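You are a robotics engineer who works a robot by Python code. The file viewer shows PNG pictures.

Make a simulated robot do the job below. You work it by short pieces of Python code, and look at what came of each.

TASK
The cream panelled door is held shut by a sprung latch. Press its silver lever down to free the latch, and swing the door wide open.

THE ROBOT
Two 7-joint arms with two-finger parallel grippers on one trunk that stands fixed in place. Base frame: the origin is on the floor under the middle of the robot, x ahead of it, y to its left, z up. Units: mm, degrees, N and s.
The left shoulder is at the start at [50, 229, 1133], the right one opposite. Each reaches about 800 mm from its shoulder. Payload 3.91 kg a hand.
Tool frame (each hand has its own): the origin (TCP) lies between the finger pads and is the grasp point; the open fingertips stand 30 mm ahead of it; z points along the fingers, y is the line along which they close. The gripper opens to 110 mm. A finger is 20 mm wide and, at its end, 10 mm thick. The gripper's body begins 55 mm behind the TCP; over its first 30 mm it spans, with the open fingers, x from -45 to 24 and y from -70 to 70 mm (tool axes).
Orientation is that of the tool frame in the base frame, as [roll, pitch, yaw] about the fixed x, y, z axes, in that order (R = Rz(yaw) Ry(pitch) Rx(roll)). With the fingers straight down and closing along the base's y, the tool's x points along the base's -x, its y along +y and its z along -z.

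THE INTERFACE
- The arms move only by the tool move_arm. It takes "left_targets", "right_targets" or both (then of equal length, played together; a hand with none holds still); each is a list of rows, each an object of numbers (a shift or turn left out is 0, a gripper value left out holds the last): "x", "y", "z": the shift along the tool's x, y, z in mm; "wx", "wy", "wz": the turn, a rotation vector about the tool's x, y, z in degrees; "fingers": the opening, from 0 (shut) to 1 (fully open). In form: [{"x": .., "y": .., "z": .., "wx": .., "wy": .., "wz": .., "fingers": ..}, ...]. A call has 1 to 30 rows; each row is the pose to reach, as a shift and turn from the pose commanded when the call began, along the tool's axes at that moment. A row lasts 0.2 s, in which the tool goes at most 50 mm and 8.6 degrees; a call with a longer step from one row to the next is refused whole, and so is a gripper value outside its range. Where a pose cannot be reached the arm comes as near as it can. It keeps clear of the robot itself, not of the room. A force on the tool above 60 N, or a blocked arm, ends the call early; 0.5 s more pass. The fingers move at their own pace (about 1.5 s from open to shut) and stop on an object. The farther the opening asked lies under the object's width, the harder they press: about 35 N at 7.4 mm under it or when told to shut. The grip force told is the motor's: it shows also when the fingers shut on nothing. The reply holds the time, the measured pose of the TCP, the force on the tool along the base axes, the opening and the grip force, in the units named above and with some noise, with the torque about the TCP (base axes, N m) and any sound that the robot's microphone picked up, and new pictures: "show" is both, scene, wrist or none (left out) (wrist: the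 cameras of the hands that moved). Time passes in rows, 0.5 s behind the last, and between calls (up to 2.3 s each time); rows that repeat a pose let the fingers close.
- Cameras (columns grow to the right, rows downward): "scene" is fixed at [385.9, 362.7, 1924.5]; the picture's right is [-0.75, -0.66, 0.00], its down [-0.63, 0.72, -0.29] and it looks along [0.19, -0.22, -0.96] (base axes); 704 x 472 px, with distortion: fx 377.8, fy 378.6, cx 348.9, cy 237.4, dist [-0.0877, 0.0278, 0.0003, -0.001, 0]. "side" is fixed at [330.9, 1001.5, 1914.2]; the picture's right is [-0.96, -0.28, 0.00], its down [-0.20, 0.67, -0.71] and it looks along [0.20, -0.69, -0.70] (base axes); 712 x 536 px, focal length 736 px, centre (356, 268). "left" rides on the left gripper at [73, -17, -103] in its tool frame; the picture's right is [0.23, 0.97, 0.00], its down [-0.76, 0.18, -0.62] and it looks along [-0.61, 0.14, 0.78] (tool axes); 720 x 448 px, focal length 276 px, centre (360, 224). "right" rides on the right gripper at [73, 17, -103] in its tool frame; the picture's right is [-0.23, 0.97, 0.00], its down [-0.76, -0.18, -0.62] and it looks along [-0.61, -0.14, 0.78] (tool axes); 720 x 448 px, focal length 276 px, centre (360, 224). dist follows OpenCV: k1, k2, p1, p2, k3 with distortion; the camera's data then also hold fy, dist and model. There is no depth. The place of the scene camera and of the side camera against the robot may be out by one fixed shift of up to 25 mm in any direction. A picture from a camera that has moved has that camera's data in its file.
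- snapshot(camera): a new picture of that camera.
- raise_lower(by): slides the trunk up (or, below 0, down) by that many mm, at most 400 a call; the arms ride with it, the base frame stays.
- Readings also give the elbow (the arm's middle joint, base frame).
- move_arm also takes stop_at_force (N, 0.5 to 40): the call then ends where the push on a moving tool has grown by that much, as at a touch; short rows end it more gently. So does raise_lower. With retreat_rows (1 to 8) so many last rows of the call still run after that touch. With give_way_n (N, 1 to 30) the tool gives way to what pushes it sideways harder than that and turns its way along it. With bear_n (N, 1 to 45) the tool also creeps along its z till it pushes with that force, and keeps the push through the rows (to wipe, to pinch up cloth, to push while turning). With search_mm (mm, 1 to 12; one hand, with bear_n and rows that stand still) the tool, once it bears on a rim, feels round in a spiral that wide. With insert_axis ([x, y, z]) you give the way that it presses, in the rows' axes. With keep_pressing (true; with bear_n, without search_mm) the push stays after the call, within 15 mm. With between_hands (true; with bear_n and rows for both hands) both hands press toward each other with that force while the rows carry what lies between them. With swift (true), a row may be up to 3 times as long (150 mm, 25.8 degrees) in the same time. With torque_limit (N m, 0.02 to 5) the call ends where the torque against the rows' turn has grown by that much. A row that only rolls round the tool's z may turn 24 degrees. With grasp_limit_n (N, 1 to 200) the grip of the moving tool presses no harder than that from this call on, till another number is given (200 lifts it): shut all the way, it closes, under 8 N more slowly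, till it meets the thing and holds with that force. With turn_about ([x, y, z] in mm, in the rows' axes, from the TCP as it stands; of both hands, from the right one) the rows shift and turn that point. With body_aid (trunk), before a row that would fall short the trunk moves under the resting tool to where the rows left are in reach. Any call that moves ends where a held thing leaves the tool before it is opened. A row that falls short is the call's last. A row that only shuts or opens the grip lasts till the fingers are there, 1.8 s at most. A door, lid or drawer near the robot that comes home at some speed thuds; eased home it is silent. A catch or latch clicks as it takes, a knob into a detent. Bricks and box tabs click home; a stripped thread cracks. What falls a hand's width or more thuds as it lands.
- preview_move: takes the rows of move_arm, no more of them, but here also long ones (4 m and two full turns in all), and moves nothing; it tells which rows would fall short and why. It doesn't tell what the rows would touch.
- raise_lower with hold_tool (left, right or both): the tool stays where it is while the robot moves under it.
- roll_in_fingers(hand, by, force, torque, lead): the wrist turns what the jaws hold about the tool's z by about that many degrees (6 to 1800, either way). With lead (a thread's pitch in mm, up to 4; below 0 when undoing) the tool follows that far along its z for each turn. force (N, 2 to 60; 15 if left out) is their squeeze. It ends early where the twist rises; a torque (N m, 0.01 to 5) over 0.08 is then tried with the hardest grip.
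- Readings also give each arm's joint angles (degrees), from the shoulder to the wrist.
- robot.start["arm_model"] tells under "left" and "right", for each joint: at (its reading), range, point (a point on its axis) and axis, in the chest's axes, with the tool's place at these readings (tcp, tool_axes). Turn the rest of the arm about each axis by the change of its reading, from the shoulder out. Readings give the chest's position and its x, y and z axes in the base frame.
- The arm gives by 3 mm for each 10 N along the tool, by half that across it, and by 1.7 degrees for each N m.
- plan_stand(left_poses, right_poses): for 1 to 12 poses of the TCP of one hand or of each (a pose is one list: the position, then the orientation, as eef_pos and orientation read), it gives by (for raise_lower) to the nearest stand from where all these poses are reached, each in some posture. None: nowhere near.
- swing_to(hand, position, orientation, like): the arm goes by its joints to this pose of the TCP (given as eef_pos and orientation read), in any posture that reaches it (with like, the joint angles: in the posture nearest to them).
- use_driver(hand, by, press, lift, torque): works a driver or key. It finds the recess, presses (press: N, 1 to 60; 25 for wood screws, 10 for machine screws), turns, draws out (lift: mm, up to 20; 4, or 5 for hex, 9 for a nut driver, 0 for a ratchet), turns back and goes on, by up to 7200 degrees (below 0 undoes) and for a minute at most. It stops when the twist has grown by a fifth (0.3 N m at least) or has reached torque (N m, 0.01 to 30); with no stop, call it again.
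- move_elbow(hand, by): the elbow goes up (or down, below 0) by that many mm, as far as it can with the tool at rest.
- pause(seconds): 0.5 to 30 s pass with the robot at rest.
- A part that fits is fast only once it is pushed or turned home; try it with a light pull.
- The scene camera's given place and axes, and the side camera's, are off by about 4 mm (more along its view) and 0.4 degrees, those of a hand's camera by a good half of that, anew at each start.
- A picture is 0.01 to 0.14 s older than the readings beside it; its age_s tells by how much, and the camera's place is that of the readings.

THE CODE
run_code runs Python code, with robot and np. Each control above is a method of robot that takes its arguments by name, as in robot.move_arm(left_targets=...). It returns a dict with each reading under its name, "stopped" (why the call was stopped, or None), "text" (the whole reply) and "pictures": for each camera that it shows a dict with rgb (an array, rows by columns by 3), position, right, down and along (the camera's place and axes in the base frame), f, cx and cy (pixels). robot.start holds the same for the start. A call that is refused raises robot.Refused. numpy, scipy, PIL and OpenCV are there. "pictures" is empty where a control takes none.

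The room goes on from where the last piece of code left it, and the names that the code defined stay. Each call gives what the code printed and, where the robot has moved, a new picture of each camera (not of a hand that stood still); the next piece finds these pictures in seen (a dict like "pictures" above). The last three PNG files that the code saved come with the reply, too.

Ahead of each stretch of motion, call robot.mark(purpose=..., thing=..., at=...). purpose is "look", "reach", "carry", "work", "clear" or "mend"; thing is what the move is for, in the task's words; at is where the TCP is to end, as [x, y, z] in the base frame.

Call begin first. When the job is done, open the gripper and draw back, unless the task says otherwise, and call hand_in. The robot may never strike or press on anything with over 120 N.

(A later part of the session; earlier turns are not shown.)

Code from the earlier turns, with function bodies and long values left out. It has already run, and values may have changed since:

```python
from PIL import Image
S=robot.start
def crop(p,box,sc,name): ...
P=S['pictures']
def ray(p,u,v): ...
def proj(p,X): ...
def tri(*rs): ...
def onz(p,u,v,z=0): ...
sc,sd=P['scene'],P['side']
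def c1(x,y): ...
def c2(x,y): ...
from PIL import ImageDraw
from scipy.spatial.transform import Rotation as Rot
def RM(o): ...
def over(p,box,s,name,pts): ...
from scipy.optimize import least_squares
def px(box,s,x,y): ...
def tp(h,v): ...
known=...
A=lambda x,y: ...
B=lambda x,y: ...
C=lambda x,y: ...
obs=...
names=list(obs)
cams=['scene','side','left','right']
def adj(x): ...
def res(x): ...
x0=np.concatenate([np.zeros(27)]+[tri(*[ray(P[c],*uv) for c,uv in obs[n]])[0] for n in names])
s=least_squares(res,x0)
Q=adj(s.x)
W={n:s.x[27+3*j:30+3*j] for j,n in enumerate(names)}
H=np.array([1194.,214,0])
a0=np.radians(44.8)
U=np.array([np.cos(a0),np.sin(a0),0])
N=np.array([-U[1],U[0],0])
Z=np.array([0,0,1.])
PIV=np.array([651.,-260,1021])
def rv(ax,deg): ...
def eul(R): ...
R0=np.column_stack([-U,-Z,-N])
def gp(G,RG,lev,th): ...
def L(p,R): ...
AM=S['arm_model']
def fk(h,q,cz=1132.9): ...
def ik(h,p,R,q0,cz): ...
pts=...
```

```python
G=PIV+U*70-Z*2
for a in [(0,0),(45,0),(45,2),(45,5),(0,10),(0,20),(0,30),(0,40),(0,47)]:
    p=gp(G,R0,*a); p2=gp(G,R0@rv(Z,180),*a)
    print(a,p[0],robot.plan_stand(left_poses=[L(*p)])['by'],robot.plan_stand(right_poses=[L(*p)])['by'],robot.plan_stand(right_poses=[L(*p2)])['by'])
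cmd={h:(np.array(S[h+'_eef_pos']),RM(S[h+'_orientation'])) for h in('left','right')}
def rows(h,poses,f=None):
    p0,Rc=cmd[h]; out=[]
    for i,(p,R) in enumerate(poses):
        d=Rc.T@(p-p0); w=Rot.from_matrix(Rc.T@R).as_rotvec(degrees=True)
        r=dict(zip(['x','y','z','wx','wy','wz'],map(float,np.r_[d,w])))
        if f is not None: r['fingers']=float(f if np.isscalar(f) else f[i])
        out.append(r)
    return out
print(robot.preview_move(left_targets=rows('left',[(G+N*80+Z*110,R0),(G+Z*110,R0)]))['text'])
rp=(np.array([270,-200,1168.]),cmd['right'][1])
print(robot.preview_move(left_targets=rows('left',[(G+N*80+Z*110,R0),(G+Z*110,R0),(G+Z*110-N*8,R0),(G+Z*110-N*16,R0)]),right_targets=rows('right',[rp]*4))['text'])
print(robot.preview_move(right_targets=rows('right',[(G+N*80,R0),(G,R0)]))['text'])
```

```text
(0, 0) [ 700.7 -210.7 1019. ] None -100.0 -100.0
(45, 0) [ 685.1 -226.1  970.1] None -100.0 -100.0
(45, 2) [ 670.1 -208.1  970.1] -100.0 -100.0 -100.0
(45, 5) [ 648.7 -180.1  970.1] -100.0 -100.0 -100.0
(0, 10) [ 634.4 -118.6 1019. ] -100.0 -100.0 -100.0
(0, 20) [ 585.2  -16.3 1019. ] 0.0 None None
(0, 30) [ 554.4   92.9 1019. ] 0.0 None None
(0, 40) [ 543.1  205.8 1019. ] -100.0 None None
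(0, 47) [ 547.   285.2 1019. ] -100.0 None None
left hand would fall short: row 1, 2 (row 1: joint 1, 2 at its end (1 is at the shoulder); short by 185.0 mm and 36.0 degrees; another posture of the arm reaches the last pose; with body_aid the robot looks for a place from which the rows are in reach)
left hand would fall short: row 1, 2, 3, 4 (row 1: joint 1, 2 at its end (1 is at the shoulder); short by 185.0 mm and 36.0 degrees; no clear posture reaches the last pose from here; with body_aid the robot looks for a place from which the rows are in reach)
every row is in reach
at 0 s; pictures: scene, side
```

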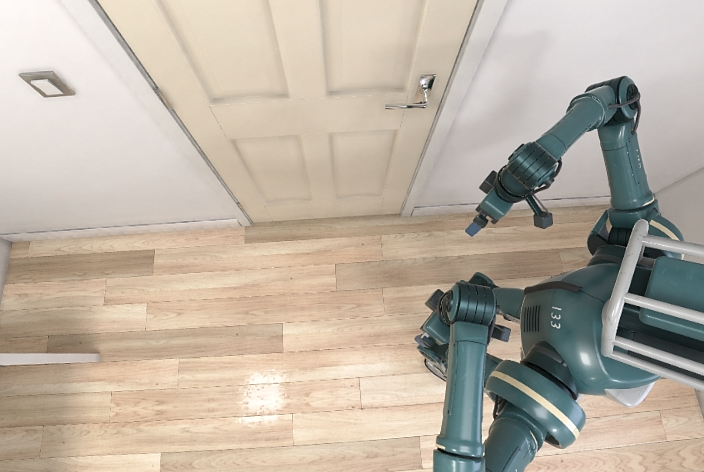

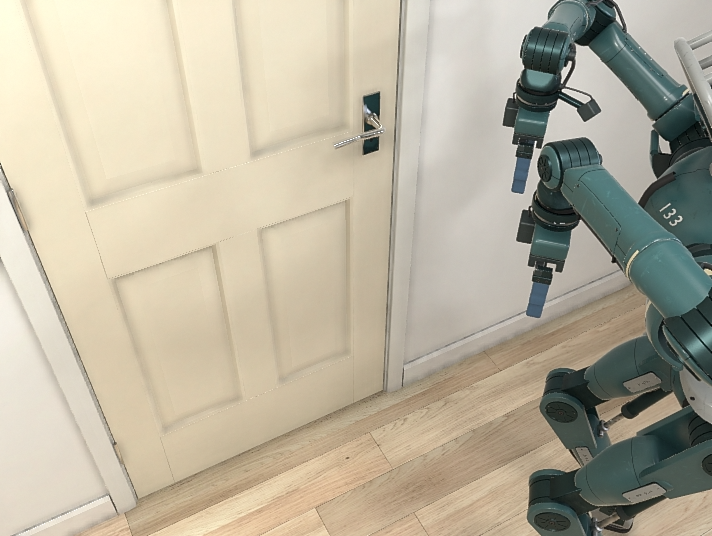

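```python
def hand(yaw,pitch,roll):
    # roll 0: closing horizontal, camera below; roll 90: closing vertical, camera on the right
    Rb=np.column_stack([[0,0,-1.],[0,1.,0],[1.,0,0]])
    return rv(Z,yaw)@rv([0,1,0],pitch)@rv([1,0,0],-roll)@Rb
print(hand(-45.2,0,90)-R0)
RG=rv(Z,20)@R0; G=PIV+U*75-Z*3
def doorpt(th,r,off,z): return H+rv(Z,-th)@(-U*r+N*off)+Z*z
def push(th,r,z,R,gap=0): return doorpt(th,r,-52-gap,z)-R[:,2]*30,R
e=gp(G,RG,0,18)
plan=[(G-RG[:,2]*80,RG),(G,RG),gp(G,RG,22,0),gp(G,RG,45,0),gp(G,RG,45,5),gp(G,RG,0,12),e,(e[0]-e[1][:,2]*60,e[1]),
 (doorpt(18,850,60,970),hand(0,10,75)),(doorpt(18,850,-70,910),hand(40,20,60)),push(18,735,880,hand(65,25,50),30),push(30,735,880,hand(65,25,50)),push(42,735,880,hand(65,25,50)),push(55,735,880,hand(65,25,50)),push(58,735,880,hand(65,25,50))]
print(robot.preview_move(right_targets=rows('right',plan))['text'])
from scipy.spatial.transform import Slerp
def sim(h,plan,q):
    q=np.array(q,float); prev=cmd[h]
    for p,R in plan:
        sl=Slerp([0,1],Rot.from_matrix([prev[1],R]))
        for t in np.linspace(0,1,9)[1:]: q,er=ik(h,prev[0]+(p-prev[0])*t,sl(t).as_matrix(),q,1132.9)
        prev=(p,R); pts=fk(h,q)[2]; print(p,q,round(er,1),'elb',pts[3],'wr',pts[5])
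sim('right',plan,S['right_joint angles'])
lp=[push(55,735,1170,hand(55,35,0),30),push(55,735,1170,hand(55,35,0)),push(70,735,1170,hand(50,30,0)),push(80,735,1170,hand(48,28,0)),push(90,735,1170,hand(45,25,0))]
print(robot.preview_move(left_targets=rows('left',lp))['text'])
sim('left',lp,S['left_joint angles'])
```

```text
[[ 0.  0.  0.]
 [-0.  0.  0.]
 [-0.  0.  0.]]
right hand would fall short: row 4, 5, 10, 11, 12, 13, 14, 15 (row 4: joint 3, 7 at its end (1 is at the shoulder); short by 10.0 mm and 10.0 degrees; another posture of the arm reaches the last pose; with body_aid the robot looks for a place from which the rows are in reach)
[ 631.8 -173.1 1018. ] [ 112.3    8.4 -144.7   93.4 -153.7   86.9 -131.8] 0.0 elb [ 341.3 -263.6 1234.6] wr [ 459.9  -92.2 1018. ]
[ 704.2 -207.2 1018. ] [ 107.6    8.9 -146.6   75.5 -155.9   72.7 -135.3] 0.0 elb [ 348.4 -266.8 1209.8] wr [ 532.3 -126.2 1018. ]
[ 699.5 -211.8  990.1] [ 107.3    8.9 -147.    75.7 -149.5   68.8 -157.6] 0.0 elb [ 348.7 -266.9 1208.6] wr [ 531.  -127.5 1014.5]
[ 687.1 -224.1  965.8] [ 106.4   11.  -147.    80.1 -148.6   70.3 -172. ] 30.0 elb [ 348.3 -278.6 1203.5] wr [ 513.9 -136.1  997. ]
[ 650.9 -178.3  965.8] [ 108.9    2.6 -147.    83.1 -135.6   78.5 -172. ] 20.5 elb [ 348.5 -233.3 1217.7] wr [ 488.7  -75.2 1003.9]
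[ 627.4  -96.1 1018. ] [ 106.4   -7.1 -139.    75.5 -137.5   96.1 -138.9] 0.0 elb [ 347.5 -178.6 1204.8] wr [ 476.    18.8 1018. ]
[ 598.   -35.2 1018. ] [ 102.6  -17.1 -135.2   65.2 -131.5  104.4 -143. ] 0.0 elb [ 337.8 -125.1 1182.8] wr [ 459.6   94.9 1018. ]
[ 554.3    5.9 1018. ] [ 102.9  -22.1 -132.2   67.2 -128.9  111.1 -141.5] 0.0 elb [ 327.1  -99.3 1182.8] wr [ 415.8  136.  1018. ]
[ 408.2 -115.7  970. ] [ 115.1    4.5 -147.   140.6 -164.   107.6 -100.1] 1.2 elb [ 337.6 -243.4 1248.9] wr [ 221.  -114.3 1003.7]
[ 466.9 -231.7  910. ] [  95.5   76.1 -122.4  118.9 -164.     2.9 -172. ] 33.0 elb [ 141.3 -526.7 1131. ] wr [ 346.9 -347.6 1004.4]
[ 563.4 -215.2  892.7] [  95.8   50.8 -130.6   81.  -164.   -35.4 -165.5] 0.0 elb [ 257.8 -460.4 1141. ] wr [ 490.6 -371.3  973. ]
[485.2 -48.7 892.7] [  85.2   45.6 -114.3  106.5 -160.3   -0.7 -172. ] 0.0 elb [ 278.  -438.7 1105.5] wr [ 412.4 -204.7  973. ]
[450.9 101.5 892.7] [  74.4   24.5 -102.   104.5 -163.6   21.  -169. ] 0.0 elb [ 328.1 -340.6 1050.6] wr [378.2 -54.5 973. ]
[449.9 268.3 892.7] [  73.2   -5.9 -100.9   77.8 -159.6   24.4 -168.1] 0.0 elb [ 341.8 -178.5 1040.6] wr [377.1 112.3 973. ]
[455.1 306.6 892.7] [  73.9  -13.8 -102.3   67.3 -156.1   21.4 -169. ] 0.0 elb [ 333.3 -136.7 1046.8] wr [382.3 150.5 973. ]
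every row is in reach
[ 442.   243.3 1187.2] [-37.4 147.   61.8 114.9 -96.1 108.  -61.6] 0.0 elb [ 220.8  382.2 1341.5] wr [ 352.8  115.8 1296.2]
[ 447.3  272.8 1187.2] [-36.4 142.2  59.6 115.7 -99.5 106.7 -65.3] 0.0 elb [ 209.7  404.3 1332.6] wr [ 358.1  145.3 1296.2]
[ 490.1  460.  1185. ] [ -30.6  115.6   46.2  110.5 -125.    89.7  -94.5] 0.0 elb [ 136.4  501.5 1252.1] wr [ 384.4  333.9 1280. ]
[ 545.7  575.5 1184.1] [ -35.7  113.4   44.    88.3 -128.2   69.2 -109.4] 0.0 elb [ 140.7  507.1 1234.9] wr [ 433.5  450.8 1273.3]
[ 620.   679.7 1182.7] [ -54.2  124.9   47.7   49.  -113.1   42.9 -128.6] 0.0 elb [ 211.1  474.  1232.7] wr [ 498.3  557.8 1263. ]
at 0 s; pictures: scene, side
```

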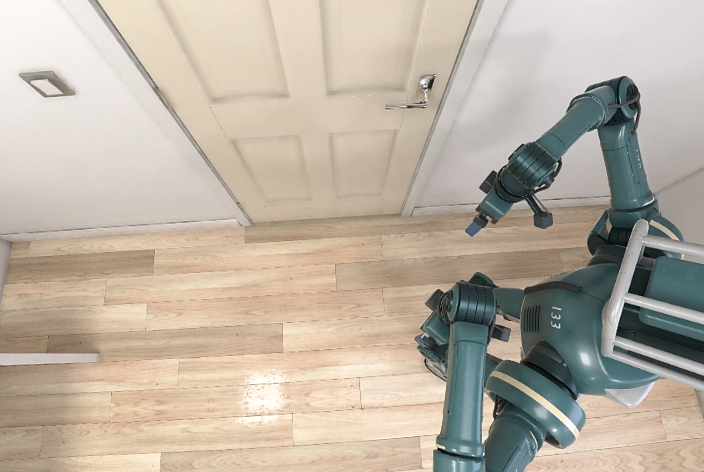

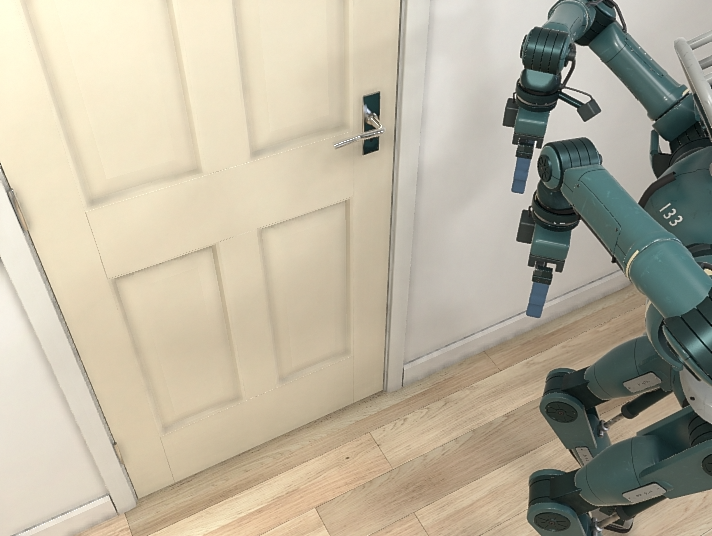

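```python
for ph,ps in[(0,20),(20,20),(30,20)]:
    RG=hand(-45.2,ph,-90); RG=rv(RG[:,1],ps)@RG
    print(ph,ps,RG.round(2).tolist())
    e=gp(G,RG,0,20)
    plan=[(G-RG[:,2]*80,RG),(G,RG),gp(G,RG,22,0),gp(G,RG,50,0),gp(G,RG,50,5),gp(G,RG,0,12),e,(e[0]-e[1][:,2]*55,e[1]),
     (doorpt(20,830,70,1020),hand(-10,40,-60)),(doorpt(20,850,-70,920),hand(35,40,-20)),push(20,735,880,hand(70,35,0),30),push(30,735,880,hand(70,33,0)),push(42,735,880,hand(68,30,0)),push(55,735,880,hand(65,28,0)),push(58,735,880,hand(65,28,0))]
    print(robot.preview_move(right_targets=rows('right',plan))['text'])
    sim('right',plan,S['right_joint angles'])
```

```text
0 20 [[0.43, 0.0, 0.9], [0.9, 0.0, -0.43], [-0.0, 1.0, -0.0]]
right hand would fall short: row 11, 12 (row 11: joint 3 at its end (1 is at the shoulder); short by 67.0 mm and 33.0 degrees; another posture of the arm reaches the last pose; with body_aid the robot looks for a place from which the rows are in reach)
[ 631.8 -173.1 1018. ] [ 104.7   16.7 -132.2   93.4 -164.    91.    37.5] 0.0 elb [ 344.4 -304.7 1196.5] wr [ 459.9  -92.2 1018. ]
[ 704.2 -207.2 1018. ] [ 102.4   15.  -135.1   75.5 -164.    75.5   36.7] 0.0 elb [ 348.7 -296.5 1184.4] wr [ 532.3 -126.2 1018. ]
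[ 699.5 -211.8  990.1] [ 104.1   13.2 -139.3   75.8 -154.7   71.3   17.2] 0.0 elb [ 349.1 -287.8 1192.2] wr [ 531.  -127.6 1014.4]
[ 683.6 -227.6  961.6] [ 106.2   11.  -144.5   76.6 -141.8   69.1   -8.7] 0.0 elb [ 348.7 -277.3 1202.6] wr [ 528.1 -130.4 1011.4]
[ 647.  -181.5  961.6] [ 106.2    5.5 -141.    79.9 -135.3   80.6   -7. ] 0.0 elb [ 351.5 -246.8 1204.4] wr [ 500.6  -71.1 1011.4]
[ 627.4  -96.1 1018. ] [ 102.1   -2.8 -131.3   75.5 -146.1   99.9   36.1] 0.0 elb [ 354.5 -199.9 1184.7] wr [ 476.    18.8 1018. ]
[ 589.7  -14.2 1018. ] [  96.9  -17.8 -127.2   59.9 -139.8  110.1   31.2] 0.0 elb [ 339.3 -119.8 1155.8] wr [ 455.8  120.6 1018. ]
[ 551.    24.8 1018. ] [  97.4  -23.  -126.1   61.  -136.7  115.    32.8] 2.2 elb [ 327.9  -93.9 1157.3] wr [ 417.   157.6 1018.9]
[ 411.2  -70.6 1020. ] [ 117.3   19.5 -110.9  131.8 -121.    91.2    4.3] 0.0 elb [ 318.2 -315.7 1263.5] wr [ 267.8  -45.3 1142.1]
[ 451.8 -206.1  920. ] [ 121.5   63.2 -147.   128.1 -154.8   22.3  -87.4] 0.1 elb [ 186.  -501.7 1196.6] wr [ 332.5 -289.5 1042.1]
[ 552.8 -191.8  897.2] [ 108.    42.2 -145.1   84.1 -164.   -34.1 -110.3] 0.0 elb [ 280.5 -429.7 1190.5] wr [ 499.5 -338.1 1006.2]
[488.1 -47.7 896.3] [ 102.    37.2 -131.6  103.9 -159.2   -6.6 -113.1] 0.0 elb [ 302.8 -405.5 1173. ] wr [ 433.6 -197.4  999.8]
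[452.7 102.1 895. ] [  87.4   20.6 -113.7  103.  -160.6   16.3 -110.3] 0.0 elb [ 345.7 -321.7 1111.5] wr [391.1 -50.5 990. ]
[450.2 269.  894.1] [  81.8   -8.6 -109.2   77.3 -157.1   22.8 -107.8] 0.0 elb [ 349.4 -165.  1083.2] wr [379.3 116.9 983.3]
[455.4 307.2 894.1] [  82.5  -16.7 -111.4   66.6 -152.2   19.3 -108.8] 0.0 elb [ 337.8 -122.9 1087.7] wr [384.5 155.2 983.3]
20 20 [[0.44, 0.24, 0.86], [0.89, -0.24, -0.39], [0.12, 0.94, -0.32]]
right hand would fall short: row 11, 12 (row 11: joint 3 at its end (1 is at the shoulder); short by 67.0 mm and 33.0 degrees; another posture of the arm reaches the last pose; with body_aid the robot looks for a place from which the rows are in reach)
[ 635.  -176.3 1043.7] [  94.5   29.3 -101.    95.3 -158.4   86.6   15.5] 0.0 elb [ 329.2 -364.2 1151.1] wr [ 470.7 -103.  1104.8]
[ 704.2 -207.2 1018. ] [  91.2   26.1 -102.    77.  -160.    72.    12.9] 0.0 elb [ 336.8 -348.4 1134.8] wr [ 539.9 -133.9 1079. ]
[ 699.5 -211.8  990.1] [  92.3   21.2 -106.1   70.7 -149.7   76.2   -6.8] 0.0 elb [ 345.7 -323.9 1139.4] wr [ 554.8 -119.1 1071.1]
[ 683.6 -227.6  961.6] [  92.3   15.7 -111.7   63.3 -140.7   83.8  -30.2] 0.0 elb [ 353.3 -295.6 1137.7] wr [ 568.9 -105.1 1050.6]
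[ 647.  -181.5  961.6] [  92.1   10.8 -110.4   66.5 -138.4   95.   -24.1] 0.0 elb [ 357.8 -269.4 1137. ] wr [ 543.5  -49.4 1050.6]
[ 627.4  -96.1 1018. ] [  91.2    9.  -101.6   78.7 -154.9  100.6   22.7] 0.0 elb [ 359.  -258.8 1135.1] wr [ 481.9    9.7 1079. ]
[ 589.7  -14.2 1018. ] [  89.1   -8.1  -99.6   64.9 -152.3  111.9   25.4] 0.0 elb [ 353.7 -166.5 1124.8] wr [ 460.3  110.8 1079. ]
[ 552.3   22.  1035.7] [  96.2  -14.  -105.4   66.7 -139.4  115.    31.9] 0.0 elb [ 344.7 -136.3 1159.7] wr [ 422.9  147.  1096.7]
[ 411.2  -70.6 1020. ] [ 107.7   22.2 -102.9  131.8 -125.5   99.3   -1. ] 0.0 elb [ 331.5 -329.1 1218. ] wr [ 267.8  -45.3 1142.1]
[ 451.8 -206.1  920. ] [ 121.5   63.2 -147.   128.1 -154.8   22.3  -87.4] 0.1 elb [ 186.  -501.7 1196.6] wr [ 332.5 -289.5 1042.1]
[ 552.8 -191.8  897.2] [ 108.    42.2 -145.1   84.1 -164.   -34.1 -110.3] 0.0 elb [ 280.5 -429.7 1190.5] wr [ 499.5 -338.1 1006.2]
[488.1 -47.7 896.3] [ 102.    37.2 -131.6  103.9 -159.2   -6.6 -113.1] 0.0 elb [ 302.8 -405.5 1173. ] wr [ 433.6 -197.4  999.8]
[452.7 102.1 895. ] [  87.4   20.6 -113.7  103.  -160.6   16.3 -110.3] 0.0 elb [ 345.7 -321.7 1111.5] wr [391.1 -50.5 990. ]
[450.2 269.  894.1] [  81.8   -8.6 -109.2   77.3 -157.1   22.8 -107.8] 0.0 elb [ 349.4 -165.  1083.2] wr [379.3 116.9 983.3]
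[455.4 307.2 894.1] [  82.5  -16.7 -111.4   66.6 -152.2   19.3 -108.8] 0.0 elb [ 337.8 -122.9 1087.7] wr [384.5 155.2 983.3]
30 20 [[0.46, 0.35, 0.82], [0.87, -0.35, -0.34], [0.17, 0.87, -0.47]]
right hand would fall short: row 11, 12 (row 11: joint 3 at its end (1 is at the shoulder); short by 68.0 mm and 33.0 degrees; another posture of the arm reaches the last pose; with body_aid the robot looks for a place from which the rows are in reach)
[ 638.9 -180.2 1055.6] [  99.8   30.2 -101.2   93.  -144.4   81.6   14.1] 0.0 elb [ 324.1 -369.  1176.3] wr [ 483.9 -116.3 1144.8]
[ 704.2 -207.2 1018. ] [  94.8   26.3 -102.7   75.3 -146.5   68.4   10.1] 0.0 elb [ 335.6 -349.9 1152.3] wr [ 549.1 -143.2 1107.2]
[ 699.5 -211.8  990.1] [  95.    19.2 -106.6   65.7 -136.6   75.3   -9.5] 0.0 elb [ 348.1 -314.  1153.5] wr [ 571.6 -121.  1097.2]
[ 683.6 -227.6  961.6] [  93.2   10.9 -112.2   53.4 -129.8   85.2  -32.4] 0.0 elb [ 357.6 -270.3 1142.4] wr [ 593.5  -99.2 1068.8]
[ 647.  -181.5  961.6] [  93.4    6.9 -111.1   57.4 -127.8   95.5  -24.7] 0.0 elb [ 359.6 -248.4 1143.8] wr [ 568.5  -45.6 1068.8]
[ 627.4  -96.1 1018. ] [  95.1   10.5 -102.    79.1 -143.1   95.7   25.5] 0.0 elb [ 357.2 -267.1 1156.1] wr [ 489.    -1.3 1107.2]
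[ 589.7  -14.2 1018. ] [  93.3   -6.  -100.    66.9 -140.1  107.2   30.6] 0.0 elb [ 355.6 -177.9 1147.2] wr [ 465.9   98.9 1107.2]
[ 553.9   18.5 1043.8] [  95.6   -9.9  -97.3   69.2 -137.8  113.8   32.1] 0.0 elb [ 350.5 -157.  1160. ] wr [ 430.   131.6 1133.1]
[ 411.2  -70.6 1020. ] [ 104.2   22.9 -100.   131.8 -127.3  102.    -3.1] 0.0 elb [ 334.9 -332.3 1201.4] wr [ 267.8  -45.3 1142.1]
[ 451.8 -206.1  920. ] [ 121.5   63.2 -147.   128.1 -154.7   22.2  -87.4] 0.1 elb [ 185.9 -501.7 1196.6] wr [ 332.5 -289.5 1042.1]
[ 552.8 -191.8  897.2] [ 108.    42.2 -145.1   84.1 -164.   -34.1 -110.3] 0.0 elb [ 280.5 -429.7 1190.5] wr [ 499.5 -338.1 1006.2]
[488.1 -47.7 896.3] [ 102.    37.2 -131.6  103.9 -159.2   -6.6 -113.1] 0.0 elb [ 302.8 -405.5 1173. ] wr [ 433.6 -197.4  999.8]
[452.7 102.1 895. ] [  87.4   20.6 -113.7  103.  -160.6   16.3 -110.3] 0.0 elb [ 345.7 -321.7 1111.5] wr [391.1 -50.5 990. ]
[450.2 269.  894.1] [  81.8   -8.6 -109.2   77.3 -157.1   22.8 -107.8] 0.0 elb [ 349.4 -165.  1083.2] wr [379.3 116.9 983.3]
[455.4 307.2 894.1] [  82.5  -16.7 -111.4   66.6 -152.2   19.3 -108.8] 0.0 elb [ 337.8 -122.9 1087.7] wr [384.5 155.2 983.3]
at 0 s; pictures: scene, side
```

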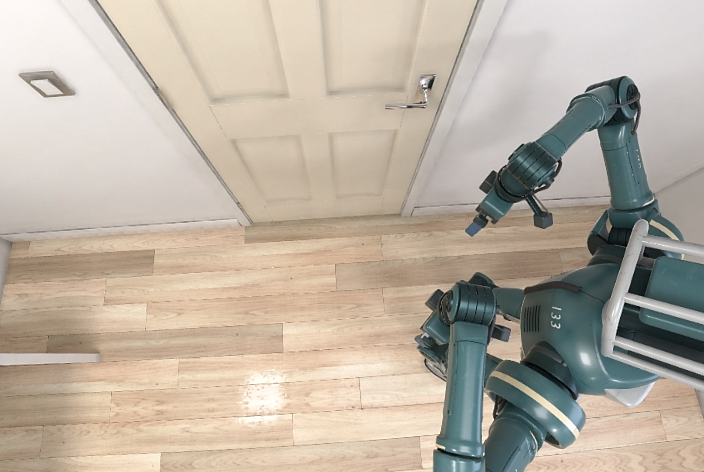

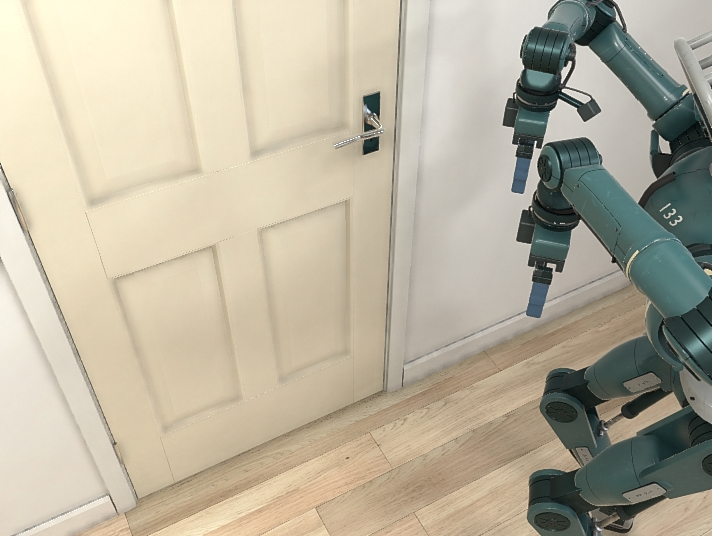

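```python
RG=hand(-45.2,18,-90); RG=rv(RG[:,1],22)@RG
e=gp(G,RG,0,20)
base=[(G-RG[:,2]*80,RG),(G,RG),gp(G,RG,22,0),gp(G,RG,42,0),gp(G,RG,42,5),gp(G,RG,0,12),e,(e[0]-e[1][:,2]*50,rv(Z,8)@e[1])]
for pit,yw,rl in[(10,55,-90),(20,55,-90),(15,55,-60),(15,55,-30),(20,45,-60),(30,45,-90),(5,50,-60)]:
    plan=base+[(doorpt(20,800,100,980),hand(-15,18,-90)),(doorpt(20,865,-20,930),hand(15,pit,(rl-90)/2)),(doorpt(20,830,-90,900),hand(yw-15,pit,rl)),push(20,740,885,hand(yw,pit,rl),20),push(30,740,885,hand(yw,pit,rl)),push(42,740,885,hand(yw,pit,rl)),push(55,740,885,hand(yw+5,pit,rl)),push(58,740,885,hand(yw+5,pit,rl))]
    print(pit,yw,rl,robot.preview_move(right_targets=rows('right',plan))['text'])
    if (pit,rl) in[(20,-90),(15,-60)]: sim('right',plan,S['right_joint angles'])
```

```text
10 55 -90 right hand would fall short: row 10, 11, 12, 13, 14, 15, 16 (row 10: joint 3, 5 at its end (1 is at the shoulder); short by 68.0 mm and 16.0 degrees; another posture of the arm reaches the last pose; with body_aid the robot looks for a place from which the rows are in reach)
20 55 -90 right hand would fall short: row 10, 11, 12, 13, 14, 15, 16 (row 10: joint 3, 5 at its end (1 is at the shoulder); short by 61.0 mm and 13.0 degrees; another posture of the arm reaches the last pose; with body_aid the robot looks for a place from which the rows are in reach)
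[ 633.2 -178.2 1040.9] [  92.4   30.9  -99.9   97.1 -162.8   85.8   14.9] 0.0 elb [ 325.8 -372.1 1141. ] wr [ 464.7 -109.5 1095.3]
[ 704.2 -207.2 1018. ] [  89.7   27.3 -100.7   78.4 -164.    70.9   12.8] 0.0 elb [ 334.2 -354.6 1127.5] wr [ 535.7 -138.4 1072.4]
[ 699.5 -211.8  990.1] [  91.3   23.  -104.9   72.9 -152.9   74.8   -7.1] 0.0 elb [ 342.7 -333.  1134.6] wr [ 549.1 -125.  1067.2]
[ 689.1 -222.1  968.6] [  91.9   19.2 -108.7   68.  -145.2   80.   -24.2] 0.0 elb [ 348.8 -313.9 1136.6] wr [ 559.4 -114.9 1056.6]
[ 653.  -176.5  968.6] [  91.7   14.1 -107.7   71.4 -143.3   91.8  -18.2] 0.0 elb [ 355.  -287.1 1135.9] wr [ 533.1  -58.3 1056.6]
[ 627.4  -96.1 1018. ] [  89.8   10.  -100.9   80.4 -159.   100.4   21.7] 0.0 elb [ 358.4 -264.5 1128.2] wr [ 476.8    6.2 1072.4]
[ 589.7  -14.2 1018. ] [  87.8   -7.2  -99.    66.9 -156.5  112.1   24.1] 0.0 elb [ 354.5 -171.7 1118.1] wr [ 454.8  108.  1072.4]
[ 554.2   17.9 1032.3] [  89.6   -6.8  -98.1   77.8 -156.3  114.6   24.1] 0.0 elb [ 355.2 -173.6 1127.7] wr [ 403.6  120.2 1086.7]
[425.8 -30.8 980. ] [ 100.8    2.6 -117.2  121.8 -145.1  115.    44.5] 0.0 elb [ 356.4 -226.3 1182.2] wr [ 251.3   16.  1038.7]
[ 417.2 -167.   930. ] [ 121.4   22.2 -147.   142.3 -164.    80.    46.1] 63.1 elb [ 307.  -337.  1270.2] wr [ 251.1 -151.4 1040.3]
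[ 478.3 -215.8  900. ] [  -1.1   37.9   -3.9  117.3 -112.1   42.6 -118.3] 0.0 elb [  65.  -419.2  887. ] wr [ 341.5 -330.6  965. ]
[ 536.3 -184.8  895.3] [  18.    33.5  -13.    97.3  -94.4   53.2 -139.7] 0.0 elb [ 149.  -397.3  890.8] wr [ 433.9 -331.1  960.2]
[475.7 -48.4 895.3] [  12.8   22.1  -23.9  113.4 -124.2   49.1 -117.2] 0.0 elb [ 132.  -339.   853.9] wr [ 373.3 -194.7  960.2]
[441.3 102.8 895.3] [  11.9   -0.1  -37.   109.5 -154.    50.9 -106.7] 0.0 elb [ 129.4 -217.4  832.9] wr [338.9 -43.5 960.2]
[442.4 269.5 895.3] [  20.8  -21.8  -44.7   80.8 -163.9   42.  -105.9] 0.0 elb [ 163.2 -101.5  873.8] wr [353.1 114.8 960.2]
[447.6 307.9 895.3] [  33.8  -20.5  -56.7   70.2 -164.    34.7  -87.3] 2.5 elb [ 217.3 -105.7  902.7] wr [360.8 152.1 960.3]
15 55 -60 right hand would fall short: row 10, 11, 12, 13, 14, 15, 16 (row 10: joint 3, 5 at its end (1 is at the shoulder); short by 65.0 mm and 18.0 degrees; another posture of the arm reaches the last pose; with body_aid the robot looks for a place from which the rows are in reach)
[ 633.2 -178.2 1040.9] [  92.4   30.9  -99.9   97.1 -162.8   85.8   14.9] 0.0 elb [ 325.8 -372.1 1141. ] wr [ 464.7 -109.5 1095.3]
[ 704.2 -207.2 1018. ] [  89.7   27.3 -100.7   78.4 -164.    70.9   12.8] 0.0 elb [ 334.2 -354.6 1127.5] wr [ 535.7 -138.4 1072.4]
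[ 699.5 -211.8  990.1] [  91.3   23.  -104.9   72.9 -152.9   74.8   -7.1] 0.0 elb [ 342.7 -333.  1134.6] wr [ 549.1 -125.  1067.2]
[ 689.1 -222.1  968.6] [  91.9   19.2 -108.7   68.  -145.2   80.   -24.2] 0.0 elb [ 348.8 -313.9 1136.6] wr [ 559.4 -114.9 1056.6]
[ 653.  -176.5  968.6] [  91.7   14.1 -107.7   71.4 -143.3   91.8  -18.2] 0.0 elb [ 355.  -287.1 1135.9] wr [ 533.1  -58.3 1056.6]
[ 627.4  -96.1 1018. ] [  89.8   10.  -100.9   80.4 -159.   100.4   21.7] 0.0 elb [ 358.4 -264.5 1128.2] wr [ 476.8    6.2 1072.4]
[ 589.7  -14.2 1018. ] [  87.8   -7.2  -99.    66.9 -156.5  112.1   24.1] 0.0 elb [ 354.5 -171.7 1118.1] wr [ 454.8  108.  1072.4]
[ 554.2   17.9 1032.3] [  89.6   -6.8  -98.1   77.8 -156.3  114.6   24.1] 0.0 elb [ 355.2 -173.6 1127.7] wr [ 403.6  120.2 1086.7]
[425.8 -30.8 980. ] [ 100.8    2.6 -117.2  121.8 -145.1  115.    44.5] 0.0 elb [ 356.4 -226.3 1182.2] wr [ 251.3   16.  1038.7]
[ 417.2 -167.   930. ] [ 118.5   14.9 -147.   142.  -164.    90.2   38.2] 73.3 elb [ 323.4 -299.1 1262.5] wr [ 238.4 -135.9 1024.8]
[ 478.3 -215.8  900. ] [  17.8   67.6  -43.1  116.1 -127.2    4.7 -112.7] 0.1 elb [ 103.6 -511.3 1012.9] wr [ 337.6 -333.7  949.2]
[ 535.8 -185.5  892.8] [  78.8   59.4 -110.7   95.7 -147.1  -20.   -78.5] 0.0 elb [ 218.7 -487.3 1092.1] wr [ 430.6 -335.8  941.9]
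[475.2 -49.  892.8] [  44.5   48.5  -71.9  112.1 -151.1   11.   -91.3] 0.0 elb [ 207.9 -449.6  980.6] wr [ 370.  -199.4  941.9]
[440.8 102.2 892.8] [  29.2   18.3  -59.7  108.5 -164.    32.6 -100.6] 0.0 elb [ 204.5 -310.6  876. ] wr [335.6 -48.2 942. ]
[442.  268.8 892.8] [  28.5  -13.1  -56.4   80.3 -164.    31.3 -118.6] 0.0 elb [ 201.9 -143.3  876.3] wr [350.3 109.8 941.9]
[447.2 307.3 892.8] [  26.7  -23.   -50.6   70.1 -164.    29.2 -128.6] 0.0 elb [186.6 -94.7 889. ] wr [355.5 148.3 941.9]
15 55 -30 right hand would fall short: row 10, 11, 12, 13, 14, 15, 16 (row 10: joint 3, 5 at its end (1 is at the shoulder); short by 66.0 mm and 23.0 degrees; another posture of the arm reaches the last pose; with body_aid the robot looks for a place from which the rows are in reach)
20 45 -60 right hand would fall short: row 10, 11, 12, 13, 14, 15, 16 (row 10: joint 3, 5 at its end (1 is at the shoulder); short by 61.0 mm and 17.0 degrees; another posture of the arm reaches the last pose; with body_aid the robot looks for a place from which the rows are in reach)
30 45 -90 right hand would fall short: row 10, 11, 12, 13, 14, 15 (row 10: joint 3, 5 at its end (1 is at the shoulder); short by 49.0 mm and 11.0 degrees; another posture of the arm reaches the last pose; with body_aid the robot looks for a place from which the rows are in reach)
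5 50 -60 right hand would fall short: row 10, 11, 12, 13, 14, 15, 16 (row 10: joint 3, 5 at its end (1 is at the shoulder); short by 72.0 mm and 20.0 degrees; another posture of the arm reaches the last pose; with body_aid the robot looks for a place from which the rows are in reach)
at 0 s; pictures: scene, side
```

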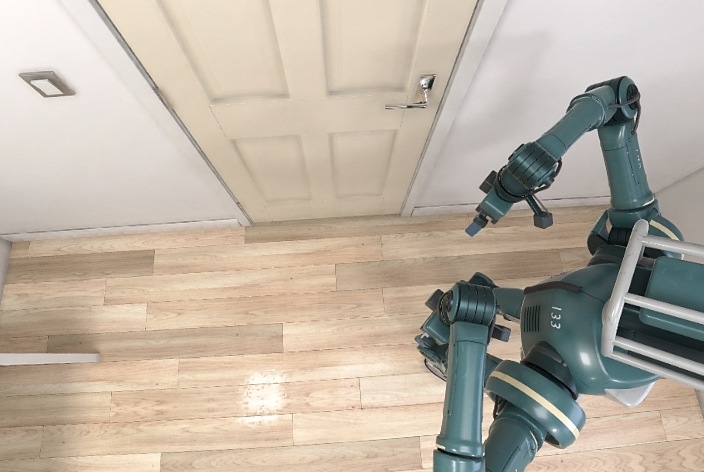

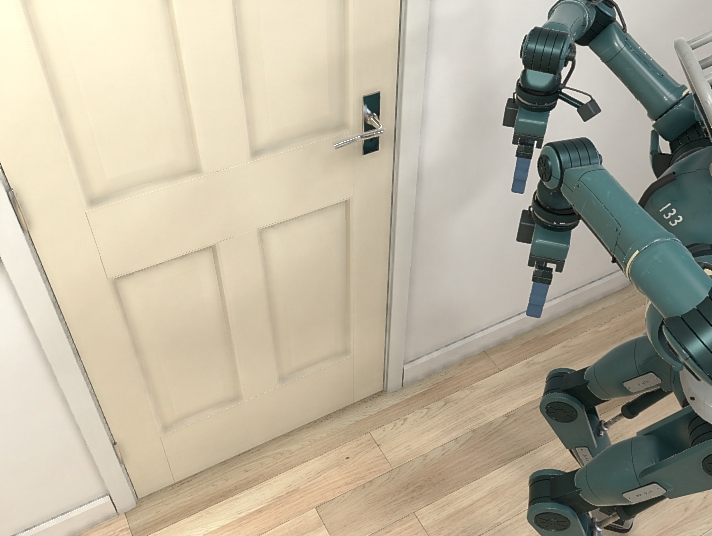

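```python
def boxpts(x0,x1,y0,y1,z0,z1,n=5): return np.array(np.meshgrid(np.linspace(x0,x1,n),np.linspace(y0,y1,n),np.linspace(z0,z1,n))).reshape(3,-1).T
def hpts(h,w):
    sy=17 if h=='right' else -17
    body=np.vstack([boxpts(-45,24,-75,75,-135,-55,7),boxpts(-68,-40,-25,25,-160,-105),boxpts(50,98,sy-22,sy+22,-128,-80),boxpts(-45,45,-45,45,-240,-135)])
    fing=np.vstack([boxpts(-10,10,w/2,w/2+10,0,30,3),boxpts(-10,10,-w/2-10,-w/2,0,30,3),boxpts(-10,10,w/2,w/2+20,-55,-10,3),boxpts(-10,10,-w/2-20,-w/2,-55,-10,3)])
    return body,fing
def todoor(X,th):
    d=(X-H)@rv(Z,-th); return np.stack([-d@U,d@N,d[...,2]],-1)
BX=[((0,790),(-42,0),(0,2100)),((605,732),(48,70),(1008,1032)),((605,732),(-112,-90),(1008,1032)),((708,734),(-112,70),(1008,1034)),((698,744),(-48,6),(930,1086)),((790,804),(-32,-10),(1005,1035))]
def clr(h,p,R,th,w):
    out=[]
    for pts in hpts(h,w):
        D=todoor(pts@R.T+p,th); m=1e9
        for b in BX:
            b=np.array(b); q=np.maximum(b[:,0]-D,D-b[:,1]); m=min(m,(np.linalg.norm(np.maximum(q,0),axis=1)+np.minimum(q.max(1),0)).min())
        out.append(round(m))
    return out
for z,rl in[(870,-30),(870,-10),(1120,-10)]:
    ext=[(doorpt(20,790,105,(z+2040)/3),hand(-18,42,-70)),(doorpt(20,865,-10,(2*z+1020)/3),hand(15,58,(rl-70)/2)),(doorpt(20,830,-95,z+30),hand(50,58,rl)),push(20,748,z,hand(70,55,rl),20),push(20,748,z,hand(70,55,rl)),push(30,748,z,hand(64,52,rl)),push(42,748,z,hand(58,45,rl)),push(55,748,z,hand(55,35,rl)),push(58,748,z,hand(55,33,rl))]
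    plan=base+ext
    print(z,rl,robot.preview_move(right_targets=rows('right',plan))['text'])
    print([clr('right',*p,th,0) for p,th in zip(ext,[20,20,20,20,20,30,42,55,58])])
    if rl==-10 and z<900: sim('right',plan,S['right_joint angles'])
print([clr('right',*p,0,60) for p in base[:4]])
```

```text
870 -30 right hand would fall short: row 12, 13, 14 (row 12: joint 7 at its end (1 is at the shoulder); short by 34.0 mm and 10.0 degrees; another posture of the arm reaches the last pose; with body_aid the robot looks for a place from which the rows are in reach)
[[62, 61], [16, 48], [23, 41], [-10, 19], [-16, -1], [-15, -1], [-4, 0], [17, 1], [23, 2]]
870 -10 right hand would fall short: row 12, 13, 14 (row 12: joint 7 at its end (1 is at the shoulder); short by 72.0 mm and 21.0 degrees; another posture of the arm reaches the last pose; with body_aid the robot looks for a place from which the rows are in reach)
[[62, 61], [26, 47], [44, 40], [5, 18], [-9, -2], [-4, -2], [7, -1], [28, 1], [31, 1]]
[ 633.2 -178.2 1040.9] [  92.4   30.9  -99.9   97.1 -162.8   85.8   14.9] 0.0 elb [ 325.8 -372.1 1141. ] wr [ 464.7 -109.5 1095.3]
[ 704.2 -207.2 1018. ] [  89.7   27.3 -100.7   78.4 -164.    70.9   12.8] 0.0 elb [ 334.2 -354.6 1127.5] wr [ 535.7 -138.4 1072.4]
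[ 699.5 -211.8  990.1] [  91.3   23.  -104.9   72.9 -152.9   74.8   -7.1] 0.0 elb [ 342.7 -333.  1134.6] wr [ 549.1 -125.  1067.2]
[ 689.1 -222.1  968.6] [  91.9   19.2 -108.7   68.  -145.2   80.   -24.2] 0.0 elb [ 348.8 -313.9 1136.6] wr [ 559.4 -114.9 1056.6]
[ 653.  -176.5  968.6] [  91.7   14.1 -107.7   71.4 -143.3   91.8  -18.2] 0.0 elb [ 355.  -287.1 1135.9] wr [ 533.1  -58.3 1056.6]
[ 627.4  -96.1 1018. ] [  89.8   10.  -100.9   80.4 -159.   100.4   21.7] 0.0 elb [ 358.4 -264.5 1128.2] wr [ 476.8    6.2 1072.4]
[ 589.7  -14.2 1018. ] [  87.8   -7.2  -99.    66.9 -156.5  112.1   24.1] 0.0 elb [ 354.5 -171.7 1118.1] wr [ 454.8  108.  1072.4]
[ 554.2   17.9 1032.3] [  89.6   -6.8  -98.1   77.8 -156.3  114.6   24.1] 0.0 elb [ 355.2 -173.6 1127.7] wr [ 403.6  120.2 1086.7]
[432.8 -22.1 970. ] [  87.3   11.6  -94.6  116.4 -136.6  111.4    6.1] 0.0 elb [ 357.  -272.6 1116.9] wr [ 298.5   21.6 1097.1]
[ 413.  -157.9  920. ] [  95.7   53.9 -108.2  134.1 -128.7   66.9  -64.8] 0.0 elb [ 247.2 -469.3 1146.3] wr [ 315.7 -184.  1081.1]
[ 480.4 -220.4  900. ] [ 101.5   61.9 -117.7  111.2  -90.4   39.7 -172. ] 1.8 elb [ 210.  -495.  1155.9] wr [ 414.5 -296.  1061.2]
[ 539.3 -181.3  894.6] [ 113.1   41.9 -139.2  104.9  -90.    18.6 -172. ] 62.0 elb [ 275.8 -427.4 1212.8] wr [ 442.5 -245.5 1041.1]
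[ 530.9 -163.1  894.6] [ 110.6   42.2 -134.8  105.3  -90.    21.7 -172. ] 54.4 elb [ 278.6 -427.5 1204. ] wr [ 441.4 -232.2 1043.5]
[476.  -43.9 893.6] [  96.    37.4 -114.2  107.3  -97.7   31.2 -160.7] 0.0 elb [ 306.7 -403.4 1151.6] wr [ 424.8 -149.1 1043.4]
[438.2 107.5 891.2] [  83.5   16.4 -103.   105.1 -134.2   42.7 -119.2] 0.0 elb [ 350.1 -298.6 1094. ] wr [ 367.    -6.4 1025.6]
[434.5 275.2 887.2] [  73.5  -11.5  -98.8   78.2 -151.1   43.1 -109.3] 0.0 elb [ 336.4 -148.9 1044.9] wr [345.3 147.7 996.2]
[439.5 313.6 886.3] [  72.   -18.7  -98.8   67.6 -152.1   39.3 -110.1] 0.0 elb [ 322.1 -112.  1041.4] wr [348.1 183.  989.8]
1120 -10 right hand would fall short: row 12, 13, 14, 16, 17 (row 12: joint 7 at its end (1 is at the shoulder); short by 67.0 mm and 19.0 degrees; the last pose is in reach with the trunk moved by 100.0 mm; with body_aid the robot looks for a place from which the rows are in reach)
[[82, 38], [32, 47], [44, 40], [5, 18], [-9, -2], [-4, -2], [7, -1], [31, 1], [36, 1]]
[[81, 27], [9, 4], [9, -2], [4, -11]]
at 0 s; pictures: scene, side
```

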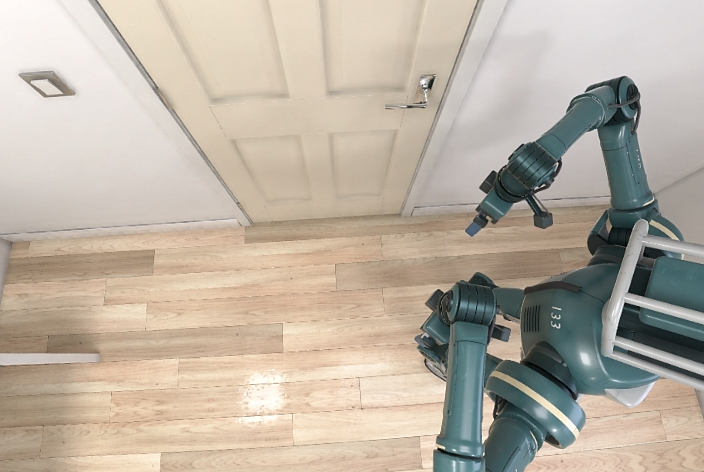

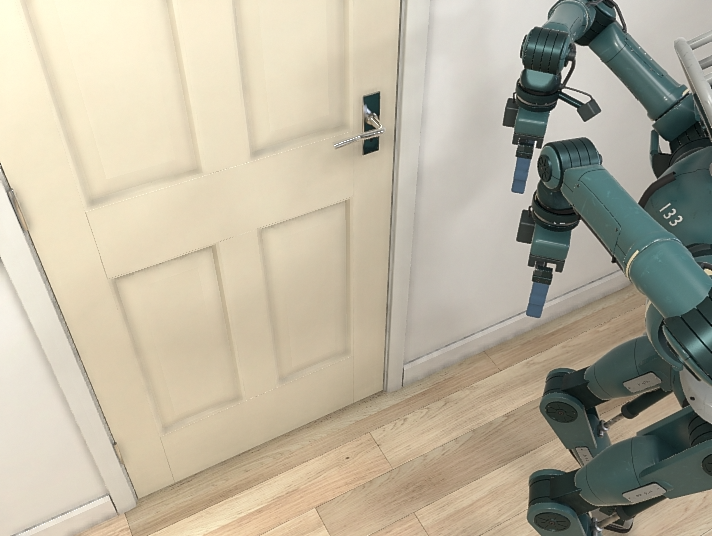

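```python
def hook(th,r,z,R,gap=0,y=-55): return doorpt(th,r,-44-gap,z)-R@np.array([0,y,30.]),R
for z,rl,pt in[(890,0,36),(900,-15,36),(880,0,40),(900,0,30)]:
    ext=[(doorpt(20,785,115,990),hand(-15,38,-62)),(doorpt(20,850,60,950),hand(12,48,-25)),hook(20,822,z+10,hand(32,46,rl),12),hook(20,762,z,hand(40,pt,rl),15),hook(20,762,z,hand(40,pt,rl)),hook(30,760,z,hand(42,pt,rl)),hook(42,760,z,hand(45,pt-2,rl)),hook(55,760,z,hand(50,pt-5,rl)),hook(58,760,z,hand(50,pt-5,rl))]
    plan=base+ext
    print(z,rl,robot.preview_move(right_targets=rows('right',plan))['text'])
    print([clr('right',*p,th,110) for p,th in zip(ext,[20,20,20,20,20,30,42,55,58])])
    if z==890: sim('right',plan,S['right_joint angles'])
```

```text
890 0 right hand would fall short: row 17 (row 17: joint 2, 5 at its end (1 is at the shoulder); short by 23.0 mm and 0.0 degrees; no clear posture reaches the last pose from here; it does with the tool turned by [5.0, 6.0, 13.0] degrees about the base axes; with body_aid the robot looks for a place from which the rows are in reach)
[[82, 22], [76, 63], [50, 28], [21, 15], [16, 0], [20, -1], [26, -2], [37, -2], [38, -3]]
[ 633.2 -178.2 1040.9] [  92.4   30.9  -99.9   97.1 -162.8   85.8   14.9] 0.0 elb [ 325.8 -372.1 1141. ] wr [ 464.7 -109.5 1095.3]
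[ 704.2 -207.2 1018. ] [  89.7   27.3 -100.7   78.4 -164.    70.9   12.8] 0.0 elb [ 334.2 -354.6 1127.5] wr [ 535.7 -138.4 1072.4]
[ 699.5 -211.8  990.1] [  91.3   23.  -104.9   72.9 -152.9   74.8   -7.1] 0.0 elb [ 342.7 -333.  1134.6] wr [ 549.1 -125.  1067.2]
[ 689.1 -222.1  968.6] [  91.9   19.2 -108.7   68.  -145.2   80.   -24.2] 0.0 elb [ 348.8 -313.9 1136.6] wr [ 559.4 -114.9 1056.6]
[ 653.  -176.5  968.6] [  91.7   14.1 -107.7   71.4 -143.3   91.8  -18.2] 0.0 elb [ 355.  -287.1 1135.9] wr [ 533.1  -58.3 1056.6]
[ 627.4  -96.1 1018. ] [  89.8   10.  -100.9   80.4 -159.   100.4   21.7] 0.0 elb [ 358.4 -264.5 1128.2] wr [ 476.8    6.2 1072.4]
[ 589.7  -14.2 1018. ] [  87.8   -7.2  -99.    66.9 -156.5  112.1   24.1] 0.0 elb [ 354.5 -171.7 1118.1] wr [ 454.8  108.  1072.4]
[ 554.2   17.9 1032.3] [  89.6   -6.8  -98.1   77.8 -156.3  114.6   24.1] 0.0 elb [ 355.2 -173.6 1127.7] wr [ 403.6  120.2 1086.7]
[433.2 -10.9 990. ] [  91.8    9.7  -96.5  117.1 -136.6  110.6   -1.7] 0.0 elb [ 358.5 -262.6 1140.2] wr [ 288.5   27.9 1106.9]
[397.2 -88.1 950. ] [ 102.1   36.6 -112.   138.3 -137.9   76.5  -54.5] 0.0 elb [ 305.4 -399.8 1180.2] wr [ 272.9 -114.5 1091.2]
[ 424.5 -146.   921.6] [ 111.7   54.5 -132.1  134.4 -146.6   41.  -103.6] 0.0 elb [ 233.3 -473.5 1191.4] wr [ 312.6 -216.  1058.3]
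[ 473.1 -132.6  907.6] [ 100.6   54.6 -126.5  123.1 -162.4   26.4 -102.8] 0.0 elb [ 241.2 -473.3 1156.6] wr [ 355.3 -231.4 1019.3]
[ 466.8 -119.   907.6] [  99.2   53.  -124.9  124.3 -163.3   29.4 -101.3] 0.0 elb [ 248.7 -467.5 1153.4] wr [ 349.  -217.8 1019.3]
[415.6   2.  907.6] [  87.1   33.7 -112.   127.7 -164.    52.1  -96.4] 0.0 elb [ 317.2 -386.5 1112. ] wr [ 301.4 -100.9 1019.3]
[380.6 154.2 906.8] [  81.6    4.8 -106.5  113.  -162.7   63.4  -92.9] 0.0 elb [ 356.  -236.6 1081.8] wr [ 269.2   42.8 1013. ]
[379.6 320.9 905.5] [  77.8  -22.5 -104.8   78.1 -159.1   52.3  -99.1] 0.0 elb [ 321.4  -93.5 1068.9] wr [ 274.9  196.2 1003.3]
[385.4 360.4 905.5] [  64.2  -23.   -92.6   71.9 -164.    50.1 -117.3] 22.2 elb [ 299.1  -90.3 1011.1] wr [ 288.5  210.  1002.2]
900 -15 right hand would fall short: row 17 (row 17: joint 2, 5 at its end (1 is at the shoulder); short by 24.0 mm and 0.0 degrees; no clear posture reaches the last pose from here; it does with the tool turned by [8.0, 3.0, 12.0] degrees about the base axes; with body_aid the robot looks for a place from which the rows are in reach)
[[82, 22], [76, 63], [41, 29], [9, 16], [9, 1], [10, 2], [17, 0], [33, -1], [34, -1]]
880 0 right hand would fall short: row 17 (row 17: joint 2 at its end (1 is at the shoulder); short by 29.0 mm and 0.0 degrees; no clear posture reaches the last pose from here; it does with the tool turned by [12.0, -2.0, 9.0] degrees about the base axes; with body_aid the robot looks for a place from which the rows are in reach)
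[[82, 22], [76, 63], [53, 28], [15, 15], [11, 0], [15, -1], [20, -2], [31, -3], [32, -3]]
900 0 right hand would fall short: row 15, 16, 17 (row 15: joint 5 at its end (1 is at the shoulder); short by 149.0 mm and 4.0 degrees; no clear posture reaches the last pose from here; it does with the tool turned by [4.0, 5.0, 14.0] degrees about the base axes; with body_aid the robot looks for a place from which the rows are in reach)
[[82, 22], [76, 63], [48, 28], [29, 16], [25, 1], [27, 0], [34, -1], [45, -2], [46, -2]]
at 0 s; pictures: scene, side
```

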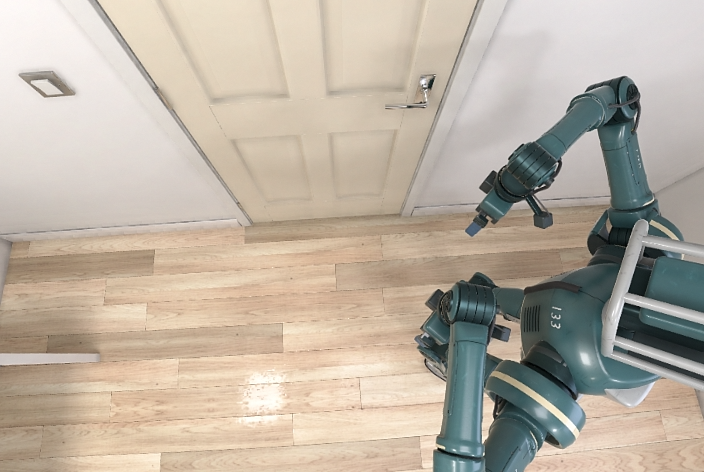

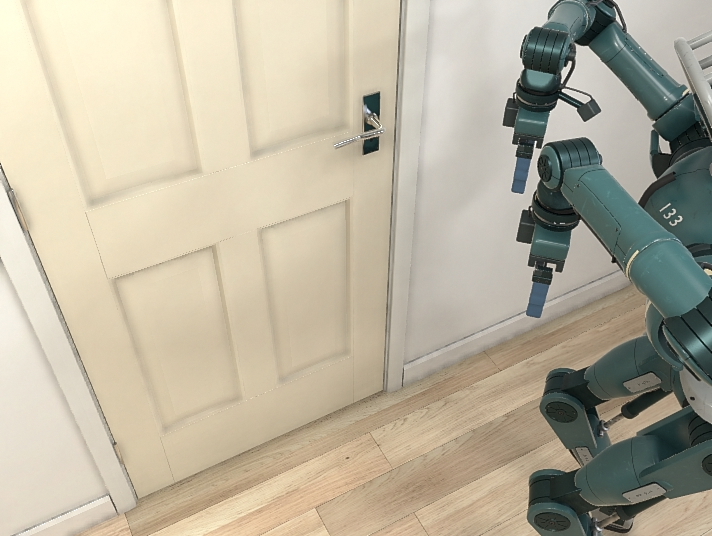

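```python
def ease(n,a=.3):
    t=np.linspace(0,1,2001); v=np.minimum(1,np.minimum(t,1-t)/a); v=np.sin(v*np.pi/2); c=np.cumsum(v); c/=c[-1]
    return np.interp(np.arange(1,n+1)/n,t,c)
def line(a,b,n):
    sl=Slerp([0,1],Rot.from_matrix([a[1],b[1]])); return [(a[0]+(b[0]-a[0])*t,sl(min(t,1)).as_matrix()) for t in ease(n)]
def meas(r,h): return np.array(r[h+'_eef_pos']),RM(r[h+'_orientation'])
def go(h,poses,f=None,**k):
    r=robot.move_arm(**{h+'_targets':rows(h,poses,f)},**k)
    cmd[h]=poses[-1] if not r['stopped'] else meas(r,h)
    print('\n'.join(l for l in r['text'].split('\n') if not l.startswith('left' if h=='right' else 'right') and not l.startswith('chest a')));print('aim',poses[-1][0]); return r
pre=(G-RG[:,2]*75,RG)
ps=line(cmd['right'],pre,16); ff=1-.5*ease(16)
pv=robot.preview_move(right_targets=rows('right',ps,ff))['text']; print(pv)
if 'every row' in pv:
    robot.mark(purpose='reach',thing='silver lever',at=[float(v) for v in G])
    r=go('right',ps,ff)
```

```text
every row is in reach
Traceback (most recent call last):
  File "code12", line 17, in <module>
    r=go('right',ps,ff)
  File "code12", line 9, in go
    r=robot.move_arm(**{h+'_targets':rows(h,poses,f)},**k)
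Refused: row 4 steps farther than a row can; nothing moved
at 0 s; pictures: scene, side
```

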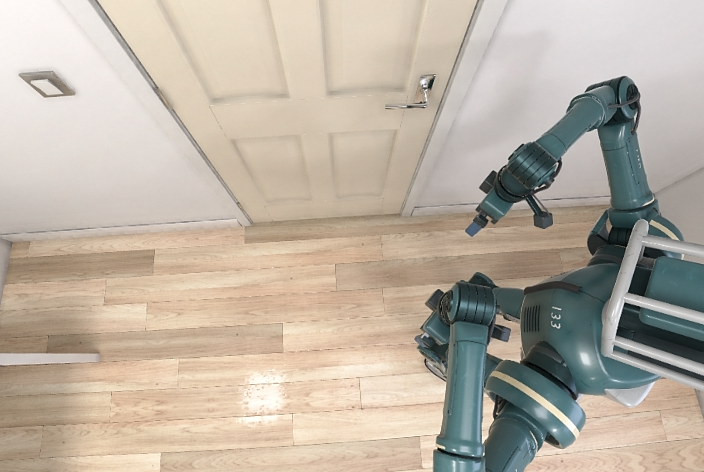

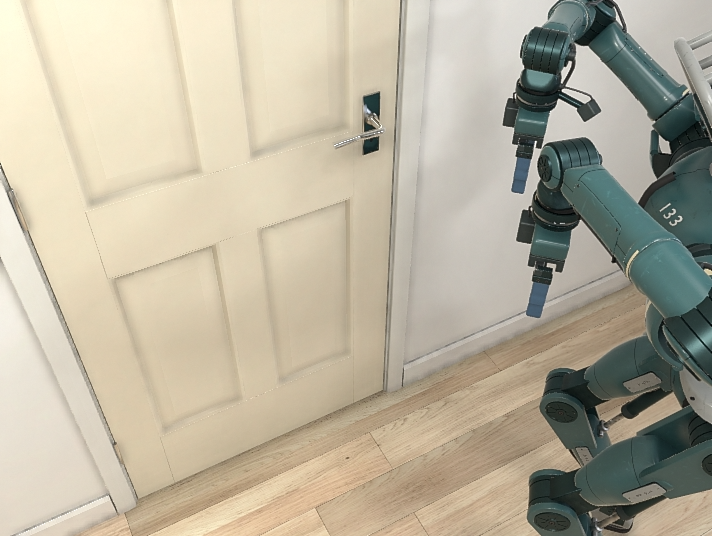

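```python
def steps(h,ps):
    q=[cmd[h]]+ps
    return max(np.linalg.norm(b[0]-a[0]) for a,b in zip(q,q[1:])),max(np.degrees(Rot.from_matrix(a[1].T@b[1]).magnitude()) for a,b in zip(q,q[1:]))
n=17
while steps('right',line(cmd['right'],pre,n))[1]>8.3:n+=1
ps=line(cmd['right'],pre,n); ff=1-.5*ease(n); print(n,steps('right',ps),min(min(clr('right',*p,0,f*110)) for p,f in zip(ps,ff)))
r=go('right',ps,ff)
```

```text
21 (np.float64(20.918773048759192), np.float64(8.036860417407805)) 21
time: 4.7
right_eef_pos: [637.9, -180.4, 1040.9]
right_orientation: [107.0, -6.9, 65.8]
right_force: [0.3, -0.1, -0.4]
right_ft_torque: [-0.01, -0.02, 0.0]
right_width: 56.9
right_grip_force: 0.0
right_joint angles: [96.8, 30.4, -105.6, 96.4, -159.6, 83.3, 18.4]
right_elbow: [327.7, -367.3, 1159.0]
right joints allow a turn about the tool's z of: [160.0, -220.0]
trunk travel left (down, up): [-353.0, 150.0]
chest position: [0.4, 0.9, 1131.1]
aim [ 637.7 -180.  1039.5]
at 5 s; pictures: scene, right, side
```

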